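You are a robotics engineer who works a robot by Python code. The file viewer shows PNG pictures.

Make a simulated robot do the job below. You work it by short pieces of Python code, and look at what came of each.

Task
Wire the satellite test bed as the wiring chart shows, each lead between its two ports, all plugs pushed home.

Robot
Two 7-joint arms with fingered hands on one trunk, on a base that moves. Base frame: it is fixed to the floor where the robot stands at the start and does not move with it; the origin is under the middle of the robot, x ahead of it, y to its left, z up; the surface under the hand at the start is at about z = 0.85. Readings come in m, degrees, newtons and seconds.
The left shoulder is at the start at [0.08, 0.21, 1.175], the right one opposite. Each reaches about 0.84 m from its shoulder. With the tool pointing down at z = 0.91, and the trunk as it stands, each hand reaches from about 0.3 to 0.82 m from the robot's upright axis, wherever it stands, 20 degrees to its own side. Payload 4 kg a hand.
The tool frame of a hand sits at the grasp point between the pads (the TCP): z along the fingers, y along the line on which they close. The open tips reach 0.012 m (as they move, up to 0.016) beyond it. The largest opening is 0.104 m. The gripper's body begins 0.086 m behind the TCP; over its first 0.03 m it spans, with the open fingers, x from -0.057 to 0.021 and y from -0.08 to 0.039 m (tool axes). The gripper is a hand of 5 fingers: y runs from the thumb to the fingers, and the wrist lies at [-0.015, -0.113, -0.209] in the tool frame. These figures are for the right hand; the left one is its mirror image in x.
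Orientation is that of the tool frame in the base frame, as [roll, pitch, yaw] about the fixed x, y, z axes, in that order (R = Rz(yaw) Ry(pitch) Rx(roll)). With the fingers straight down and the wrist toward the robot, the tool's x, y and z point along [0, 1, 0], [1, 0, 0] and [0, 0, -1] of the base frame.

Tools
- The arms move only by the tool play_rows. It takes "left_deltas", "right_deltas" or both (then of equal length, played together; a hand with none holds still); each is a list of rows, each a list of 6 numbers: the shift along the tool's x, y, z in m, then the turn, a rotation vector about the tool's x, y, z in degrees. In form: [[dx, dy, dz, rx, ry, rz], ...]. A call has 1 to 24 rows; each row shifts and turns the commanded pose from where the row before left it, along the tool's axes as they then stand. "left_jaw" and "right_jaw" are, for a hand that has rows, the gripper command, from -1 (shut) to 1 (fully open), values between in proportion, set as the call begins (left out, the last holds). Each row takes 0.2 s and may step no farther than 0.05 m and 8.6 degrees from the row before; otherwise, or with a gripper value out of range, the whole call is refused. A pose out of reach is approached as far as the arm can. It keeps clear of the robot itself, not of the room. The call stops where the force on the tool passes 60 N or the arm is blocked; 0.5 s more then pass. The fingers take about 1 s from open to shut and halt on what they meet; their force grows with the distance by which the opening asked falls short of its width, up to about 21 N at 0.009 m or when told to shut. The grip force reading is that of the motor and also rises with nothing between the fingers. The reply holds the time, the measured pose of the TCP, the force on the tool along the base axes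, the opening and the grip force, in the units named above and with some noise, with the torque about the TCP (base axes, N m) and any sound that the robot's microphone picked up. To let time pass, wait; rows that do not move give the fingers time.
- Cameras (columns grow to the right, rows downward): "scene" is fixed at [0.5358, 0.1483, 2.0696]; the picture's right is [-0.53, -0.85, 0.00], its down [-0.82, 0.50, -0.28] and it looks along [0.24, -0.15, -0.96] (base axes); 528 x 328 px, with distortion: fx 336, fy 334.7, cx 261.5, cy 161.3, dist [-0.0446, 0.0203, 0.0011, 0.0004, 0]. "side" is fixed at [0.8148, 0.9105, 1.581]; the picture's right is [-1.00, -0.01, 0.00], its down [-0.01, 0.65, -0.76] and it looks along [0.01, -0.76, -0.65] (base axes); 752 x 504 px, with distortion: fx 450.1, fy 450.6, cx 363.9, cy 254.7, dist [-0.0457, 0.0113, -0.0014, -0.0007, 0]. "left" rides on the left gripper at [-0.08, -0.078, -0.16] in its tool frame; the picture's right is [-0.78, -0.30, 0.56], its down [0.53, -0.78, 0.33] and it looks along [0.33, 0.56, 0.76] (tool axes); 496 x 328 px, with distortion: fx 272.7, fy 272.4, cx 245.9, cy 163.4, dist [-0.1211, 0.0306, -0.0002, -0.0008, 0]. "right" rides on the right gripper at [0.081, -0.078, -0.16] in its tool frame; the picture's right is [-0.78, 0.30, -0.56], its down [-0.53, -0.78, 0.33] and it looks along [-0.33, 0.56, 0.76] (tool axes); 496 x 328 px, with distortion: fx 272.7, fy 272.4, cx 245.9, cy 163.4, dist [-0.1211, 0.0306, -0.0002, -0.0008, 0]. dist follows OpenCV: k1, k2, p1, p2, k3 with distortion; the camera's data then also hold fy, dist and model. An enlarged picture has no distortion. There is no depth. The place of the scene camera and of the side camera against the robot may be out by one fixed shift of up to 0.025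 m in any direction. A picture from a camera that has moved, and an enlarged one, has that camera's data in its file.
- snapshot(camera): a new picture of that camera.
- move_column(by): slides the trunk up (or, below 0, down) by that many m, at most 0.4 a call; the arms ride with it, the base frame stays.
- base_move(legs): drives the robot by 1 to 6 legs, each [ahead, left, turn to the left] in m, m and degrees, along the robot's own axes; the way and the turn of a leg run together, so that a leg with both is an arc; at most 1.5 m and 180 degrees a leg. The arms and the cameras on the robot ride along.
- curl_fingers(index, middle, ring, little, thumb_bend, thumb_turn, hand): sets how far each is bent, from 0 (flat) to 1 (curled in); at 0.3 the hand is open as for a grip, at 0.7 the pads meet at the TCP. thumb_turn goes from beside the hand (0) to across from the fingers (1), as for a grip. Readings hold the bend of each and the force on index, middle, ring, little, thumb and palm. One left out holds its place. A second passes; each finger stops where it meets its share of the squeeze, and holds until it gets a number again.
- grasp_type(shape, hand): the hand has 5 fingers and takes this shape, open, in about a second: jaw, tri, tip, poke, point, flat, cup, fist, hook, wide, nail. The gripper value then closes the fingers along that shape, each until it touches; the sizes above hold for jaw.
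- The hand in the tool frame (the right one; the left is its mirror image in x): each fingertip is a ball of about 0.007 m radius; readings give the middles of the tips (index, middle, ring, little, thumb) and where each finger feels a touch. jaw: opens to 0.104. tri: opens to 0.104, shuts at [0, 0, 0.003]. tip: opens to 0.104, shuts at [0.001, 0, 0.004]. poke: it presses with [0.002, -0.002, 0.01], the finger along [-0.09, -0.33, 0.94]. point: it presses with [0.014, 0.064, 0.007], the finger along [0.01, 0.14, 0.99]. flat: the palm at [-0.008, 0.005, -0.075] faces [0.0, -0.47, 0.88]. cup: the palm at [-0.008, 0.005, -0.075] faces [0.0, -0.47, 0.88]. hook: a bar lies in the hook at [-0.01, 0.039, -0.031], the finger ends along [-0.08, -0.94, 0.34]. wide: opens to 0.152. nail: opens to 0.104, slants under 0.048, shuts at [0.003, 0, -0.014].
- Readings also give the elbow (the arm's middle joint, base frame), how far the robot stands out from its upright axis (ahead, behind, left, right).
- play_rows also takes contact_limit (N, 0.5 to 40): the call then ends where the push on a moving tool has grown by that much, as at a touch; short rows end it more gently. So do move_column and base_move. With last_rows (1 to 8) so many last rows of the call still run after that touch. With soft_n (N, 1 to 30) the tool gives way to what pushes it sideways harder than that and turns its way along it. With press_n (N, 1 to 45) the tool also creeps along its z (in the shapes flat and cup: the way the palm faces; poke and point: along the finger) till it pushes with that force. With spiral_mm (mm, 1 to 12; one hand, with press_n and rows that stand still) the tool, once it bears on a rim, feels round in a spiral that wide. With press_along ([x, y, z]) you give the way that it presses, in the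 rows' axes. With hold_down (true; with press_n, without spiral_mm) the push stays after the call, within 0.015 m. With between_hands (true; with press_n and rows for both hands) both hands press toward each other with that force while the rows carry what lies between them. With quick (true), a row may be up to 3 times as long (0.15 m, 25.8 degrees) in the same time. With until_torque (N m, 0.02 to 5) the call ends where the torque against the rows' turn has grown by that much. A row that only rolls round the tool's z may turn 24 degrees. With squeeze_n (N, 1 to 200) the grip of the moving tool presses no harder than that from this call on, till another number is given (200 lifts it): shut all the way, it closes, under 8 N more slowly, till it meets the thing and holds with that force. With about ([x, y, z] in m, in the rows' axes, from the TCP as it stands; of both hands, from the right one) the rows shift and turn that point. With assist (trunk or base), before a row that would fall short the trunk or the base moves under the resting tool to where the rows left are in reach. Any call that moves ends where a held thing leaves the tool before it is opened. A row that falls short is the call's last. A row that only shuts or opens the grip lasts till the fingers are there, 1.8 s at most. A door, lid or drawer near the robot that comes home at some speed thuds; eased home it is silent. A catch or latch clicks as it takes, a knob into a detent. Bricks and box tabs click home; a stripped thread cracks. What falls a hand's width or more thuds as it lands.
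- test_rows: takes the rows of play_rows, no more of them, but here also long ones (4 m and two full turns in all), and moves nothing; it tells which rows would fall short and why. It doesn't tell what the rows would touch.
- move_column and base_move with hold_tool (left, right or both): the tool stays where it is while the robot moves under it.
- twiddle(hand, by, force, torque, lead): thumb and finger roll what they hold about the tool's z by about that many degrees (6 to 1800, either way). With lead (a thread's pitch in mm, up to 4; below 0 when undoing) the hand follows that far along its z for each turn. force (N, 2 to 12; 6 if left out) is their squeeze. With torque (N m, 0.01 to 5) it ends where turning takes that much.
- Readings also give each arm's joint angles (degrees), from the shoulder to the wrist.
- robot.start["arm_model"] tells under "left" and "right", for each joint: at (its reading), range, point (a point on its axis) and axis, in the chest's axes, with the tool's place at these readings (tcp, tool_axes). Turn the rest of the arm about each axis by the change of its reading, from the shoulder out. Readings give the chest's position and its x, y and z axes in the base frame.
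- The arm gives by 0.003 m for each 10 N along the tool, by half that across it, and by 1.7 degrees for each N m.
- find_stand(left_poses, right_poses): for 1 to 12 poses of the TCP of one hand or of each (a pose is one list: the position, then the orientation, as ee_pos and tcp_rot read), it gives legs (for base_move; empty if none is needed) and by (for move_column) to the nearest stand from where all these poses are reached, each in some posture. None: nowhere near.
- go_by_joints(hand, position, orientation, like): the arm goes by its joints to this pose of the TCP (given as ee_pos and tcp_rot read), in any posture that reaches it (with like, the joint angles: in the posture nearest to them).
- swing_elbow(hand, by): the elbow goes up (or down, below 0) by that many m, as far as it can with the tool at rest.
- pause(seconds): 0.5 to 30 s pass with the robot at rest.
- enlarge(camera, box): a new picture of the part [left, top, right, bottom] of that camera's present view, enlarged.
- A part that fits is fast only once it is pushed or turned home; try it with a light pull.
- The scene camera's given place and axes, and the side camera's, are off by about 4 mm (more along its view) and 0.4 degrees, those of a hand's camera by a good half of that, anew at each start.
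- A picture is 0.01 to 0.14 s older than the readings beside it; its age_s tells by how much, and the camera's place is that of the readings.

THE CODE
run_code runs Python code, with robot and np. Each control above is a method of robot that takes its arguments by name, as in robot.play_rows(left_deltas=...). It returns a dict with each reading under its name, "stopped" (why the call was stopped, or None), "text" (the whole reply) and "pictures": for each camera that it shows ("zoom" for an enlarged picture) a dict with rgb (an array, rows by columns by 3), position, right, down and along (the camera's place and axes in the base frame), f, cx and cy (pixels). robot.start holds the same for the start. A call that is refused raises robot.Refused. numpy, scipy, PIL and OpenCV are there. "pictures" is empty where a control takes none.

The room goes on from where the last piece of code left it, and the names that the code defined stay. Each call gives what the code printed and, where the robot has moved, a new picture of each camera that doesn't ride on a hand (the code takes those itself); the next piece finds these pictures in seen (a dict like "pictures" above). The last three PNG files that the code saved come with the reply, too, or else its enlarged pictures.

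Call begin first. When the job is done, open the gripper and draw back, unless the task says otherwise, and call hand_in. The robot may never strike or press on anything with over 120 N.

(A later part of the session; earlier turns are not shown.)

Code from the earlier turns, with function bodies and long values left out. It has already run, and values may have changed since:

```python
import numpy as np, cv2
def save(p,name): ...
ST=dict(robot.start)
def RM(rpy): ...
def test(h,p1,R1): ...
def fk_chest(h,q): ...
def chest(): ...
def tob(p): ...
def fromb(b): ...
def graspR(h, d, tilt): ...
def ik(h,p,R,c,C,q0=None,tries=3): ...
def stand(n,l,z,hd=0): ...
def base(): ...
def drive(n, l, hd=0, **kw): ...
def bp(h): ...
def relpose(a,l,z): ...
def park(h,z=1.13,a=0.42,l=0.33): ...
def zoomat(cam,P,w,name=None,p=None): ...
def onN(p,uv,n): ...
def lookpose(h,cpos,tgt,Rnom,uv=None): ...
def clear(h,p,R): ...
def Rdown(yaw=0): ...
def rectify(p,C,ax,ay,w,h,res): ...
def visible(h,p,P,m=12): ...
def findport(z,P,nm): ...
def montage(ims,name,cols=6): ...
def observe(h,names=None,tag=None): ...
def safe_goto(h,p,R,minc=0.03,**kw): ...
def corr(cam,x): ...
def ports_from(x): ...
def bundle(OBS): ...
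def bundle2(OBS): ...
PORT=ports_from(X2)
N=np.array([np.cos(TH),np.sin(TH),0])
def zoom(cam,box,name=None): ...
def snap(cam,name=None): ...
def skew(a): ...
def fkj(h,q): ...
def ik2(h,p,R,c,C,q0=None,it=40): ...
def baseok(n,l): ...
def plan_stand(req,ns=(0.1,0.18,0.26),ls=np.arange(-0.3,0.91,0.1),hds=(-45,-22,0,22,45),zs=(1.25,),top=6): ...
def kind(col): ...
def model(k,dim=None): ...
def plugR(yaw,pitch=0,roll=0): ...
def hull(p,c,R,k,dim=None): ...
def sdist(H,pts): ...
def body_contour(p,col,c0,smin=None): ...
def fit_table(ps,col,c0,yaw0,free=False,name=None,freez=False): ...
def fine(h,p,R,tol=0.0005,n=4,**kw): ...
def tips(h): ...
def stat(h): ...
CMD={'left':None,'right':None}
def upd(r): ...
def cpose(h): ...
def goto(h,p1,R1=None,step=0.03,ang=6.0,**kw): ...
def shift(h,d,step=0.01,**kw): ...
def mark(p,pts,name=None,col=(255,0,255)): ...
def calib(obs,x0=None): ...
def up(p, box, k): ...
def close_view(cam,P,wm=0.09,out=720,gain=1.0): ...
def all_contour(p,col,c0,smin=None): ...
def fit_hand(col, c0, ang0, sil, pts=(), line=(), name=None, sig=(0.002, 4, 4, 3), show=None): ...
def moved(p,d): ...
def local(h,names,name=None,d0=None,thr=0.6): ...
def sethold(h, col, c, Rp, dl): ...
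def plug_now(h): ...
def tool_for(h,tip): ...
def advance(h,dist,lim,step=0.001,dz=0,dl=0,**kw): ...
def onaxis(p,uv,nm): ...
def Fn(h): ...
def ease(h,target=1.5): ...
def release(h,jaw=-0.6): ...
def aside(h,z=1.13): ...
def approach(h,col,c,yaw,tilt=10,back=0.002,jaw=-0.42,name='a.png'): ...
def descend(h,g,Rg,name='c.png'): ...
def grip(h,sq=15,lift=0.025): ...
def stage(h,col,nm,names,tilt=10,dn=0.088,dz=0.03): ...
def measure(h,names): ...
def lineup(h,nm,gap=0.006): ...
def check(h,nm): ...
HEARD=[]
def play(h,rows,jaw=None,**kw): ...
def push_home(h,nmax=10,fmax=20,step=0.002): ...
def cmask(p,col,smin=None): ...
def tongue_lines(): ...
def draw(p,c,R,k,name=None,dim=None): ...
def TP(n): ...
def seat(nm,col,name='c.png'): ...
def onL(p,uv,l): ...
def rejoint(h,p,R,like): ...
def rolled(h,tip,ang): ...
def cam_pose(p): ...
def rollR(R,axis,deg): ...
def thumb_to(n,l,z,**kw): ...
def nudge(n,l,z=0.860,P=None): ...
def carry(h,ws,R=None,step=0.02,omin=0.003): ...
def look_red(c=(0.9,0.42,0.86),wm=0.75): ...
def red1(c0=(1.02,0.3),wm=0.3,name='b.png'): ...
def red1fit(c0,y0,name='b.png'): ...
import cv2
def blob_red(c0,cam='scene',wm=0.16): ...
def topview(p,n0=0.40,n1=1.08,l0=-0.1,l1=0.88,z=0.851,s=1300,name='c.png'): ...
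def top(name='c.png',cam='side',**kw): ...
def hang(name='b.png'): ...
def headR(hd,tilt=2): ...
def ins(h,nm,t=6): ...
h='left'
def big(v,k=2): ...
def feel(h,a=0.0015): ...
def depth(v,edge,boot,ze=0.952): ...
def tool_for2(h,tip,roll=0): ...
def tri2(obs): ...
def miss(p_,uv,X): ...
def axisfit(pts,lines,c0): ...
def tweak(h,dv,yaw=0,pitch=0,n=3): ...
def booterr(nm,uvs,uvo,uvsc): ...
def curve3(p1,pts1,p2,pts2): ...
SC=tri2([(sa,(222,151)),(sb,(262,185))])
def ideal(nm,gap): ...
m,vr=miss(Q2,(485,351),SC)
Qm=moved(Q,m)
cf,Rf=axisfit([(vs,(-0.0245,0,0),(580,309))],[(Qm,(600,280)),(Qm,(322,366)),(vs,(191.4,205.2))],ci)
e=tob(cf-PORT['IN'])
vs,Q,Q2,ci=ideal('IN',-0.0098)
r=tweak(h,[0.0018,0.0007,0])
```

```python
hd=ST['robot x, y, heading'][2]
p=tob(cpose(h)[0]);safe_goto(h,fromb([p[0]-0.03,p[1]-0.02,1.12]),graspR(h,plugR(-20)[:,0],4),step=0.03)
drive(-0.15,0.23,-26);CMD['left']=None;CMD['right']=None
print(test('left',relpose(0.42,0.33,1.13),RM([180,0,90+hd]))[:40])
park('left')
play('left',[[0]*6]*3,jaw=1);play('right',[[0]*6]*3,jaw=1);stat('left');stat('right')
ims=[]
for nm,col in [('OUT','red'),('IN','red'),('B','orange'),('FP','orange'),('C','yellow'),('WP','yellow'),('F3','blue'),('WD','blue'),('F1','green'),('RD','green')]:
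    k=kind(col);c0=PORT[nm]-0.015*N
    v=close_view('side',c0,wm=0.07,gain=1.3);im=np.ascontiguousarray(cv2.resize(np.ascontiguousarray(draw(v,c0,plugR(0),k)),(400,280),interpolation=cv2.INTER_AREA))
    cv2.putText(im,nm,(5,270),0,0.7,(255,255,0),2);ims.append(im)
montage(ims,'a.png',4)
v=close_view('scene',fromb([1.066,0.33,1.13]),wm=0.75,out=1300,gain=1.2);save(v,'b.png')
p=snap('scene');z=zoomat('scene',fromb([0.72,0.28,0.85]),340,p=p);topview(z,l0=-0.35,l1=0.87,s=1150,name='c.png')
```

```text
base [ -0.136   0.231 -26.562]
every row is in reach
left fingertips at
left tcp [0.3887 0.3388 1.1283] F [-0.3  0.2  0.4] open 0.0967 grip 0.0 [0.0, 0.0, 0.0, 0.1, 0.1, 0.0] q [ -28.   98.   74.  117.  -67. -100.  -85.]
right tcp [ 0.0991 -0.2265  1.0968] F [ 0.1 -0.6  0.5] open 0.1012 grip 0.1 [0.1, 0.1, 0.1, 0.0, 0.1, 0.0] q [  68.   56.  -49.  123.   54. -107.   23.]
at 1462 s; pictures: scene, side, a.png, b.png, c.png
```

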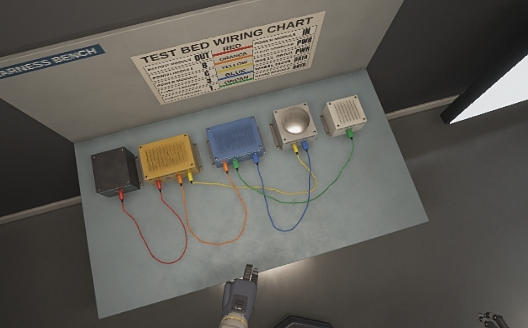

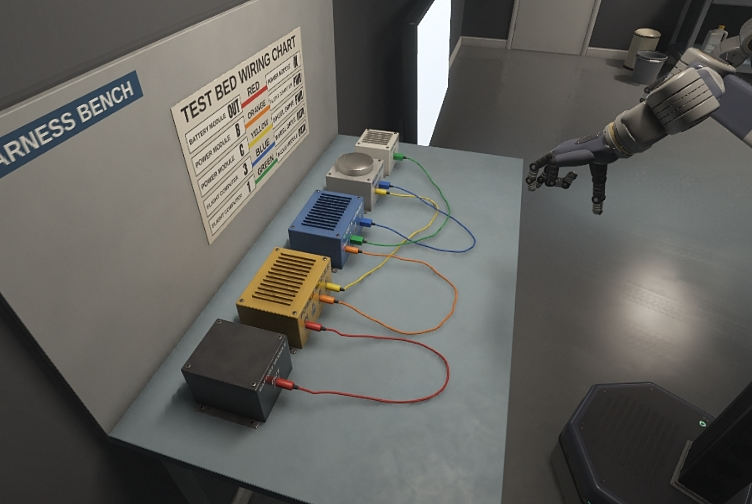

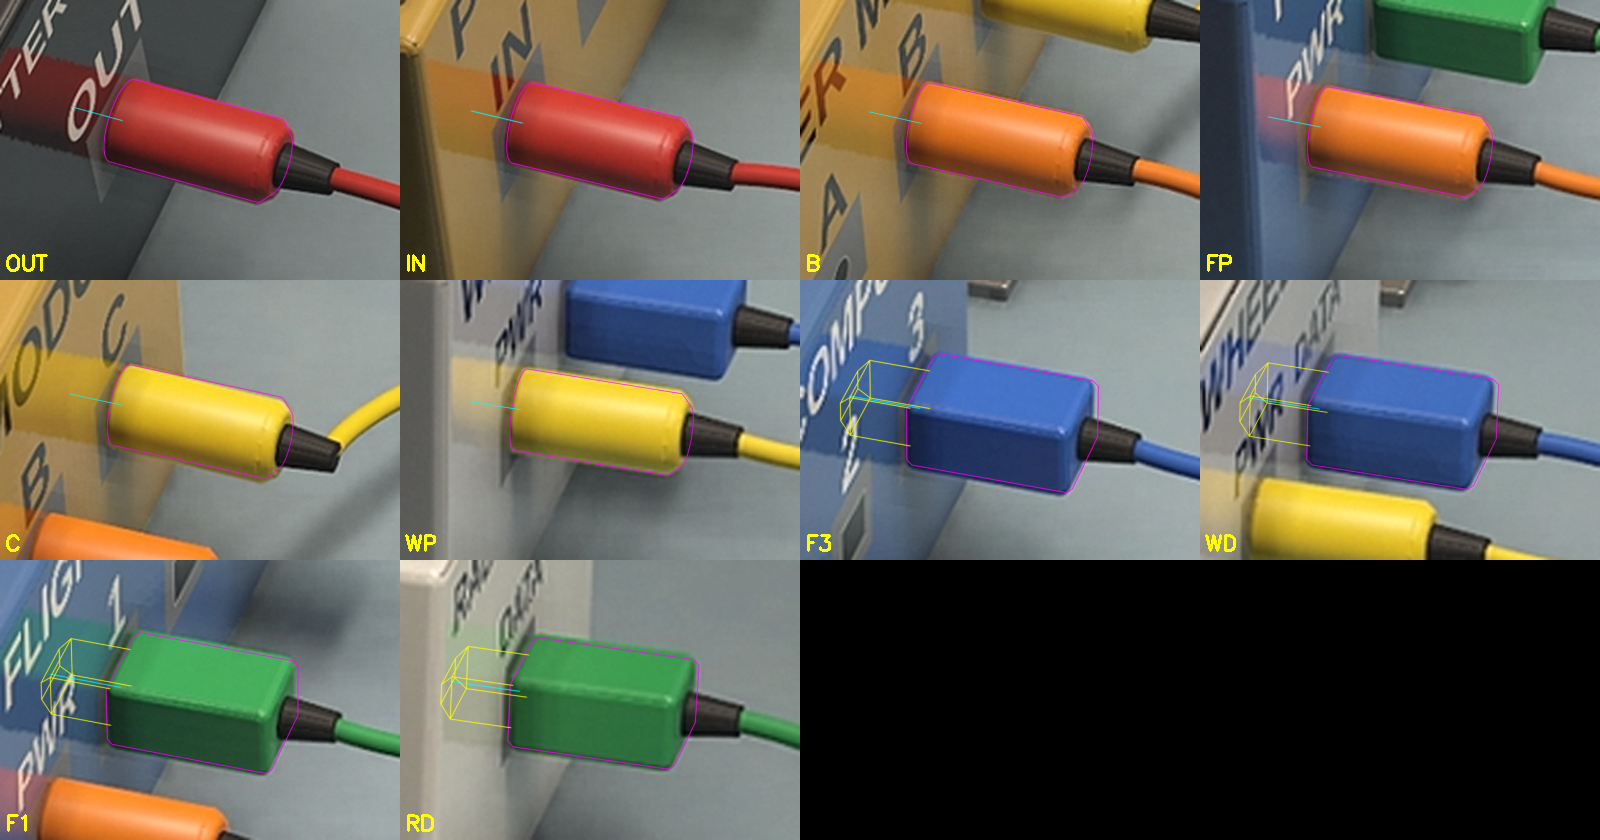

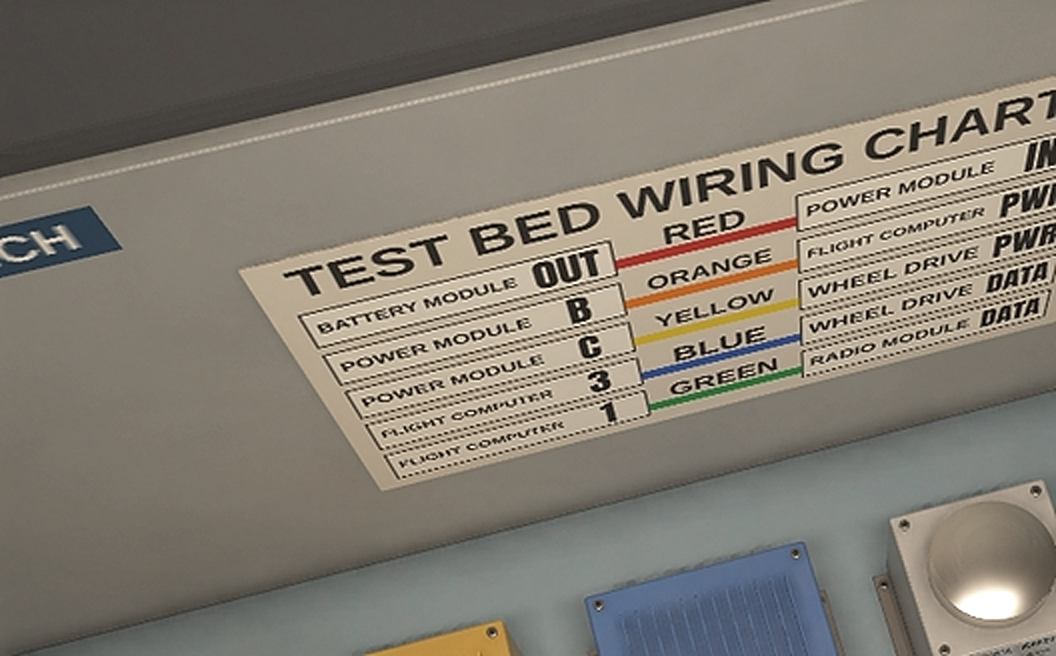

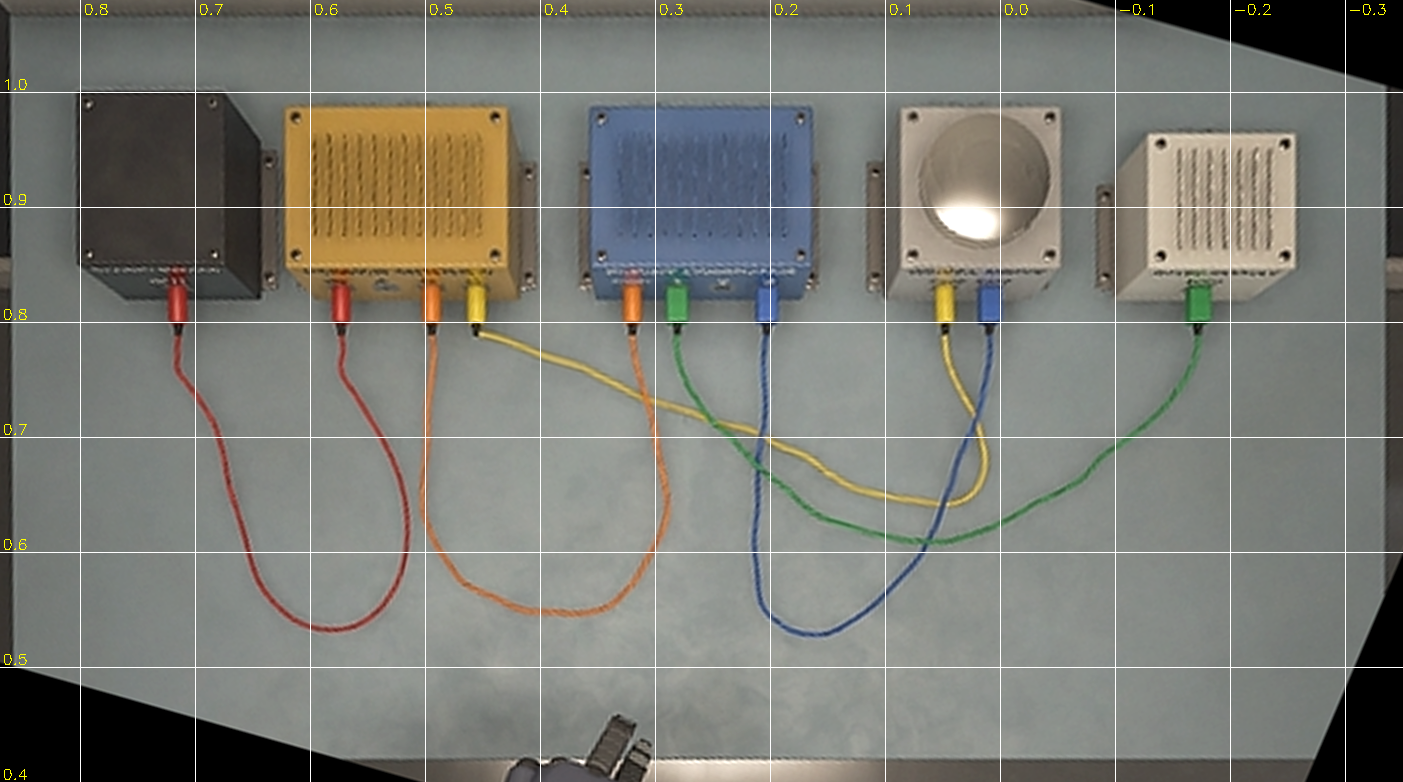

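Request:
hand_in()

```text
Handed in.
```

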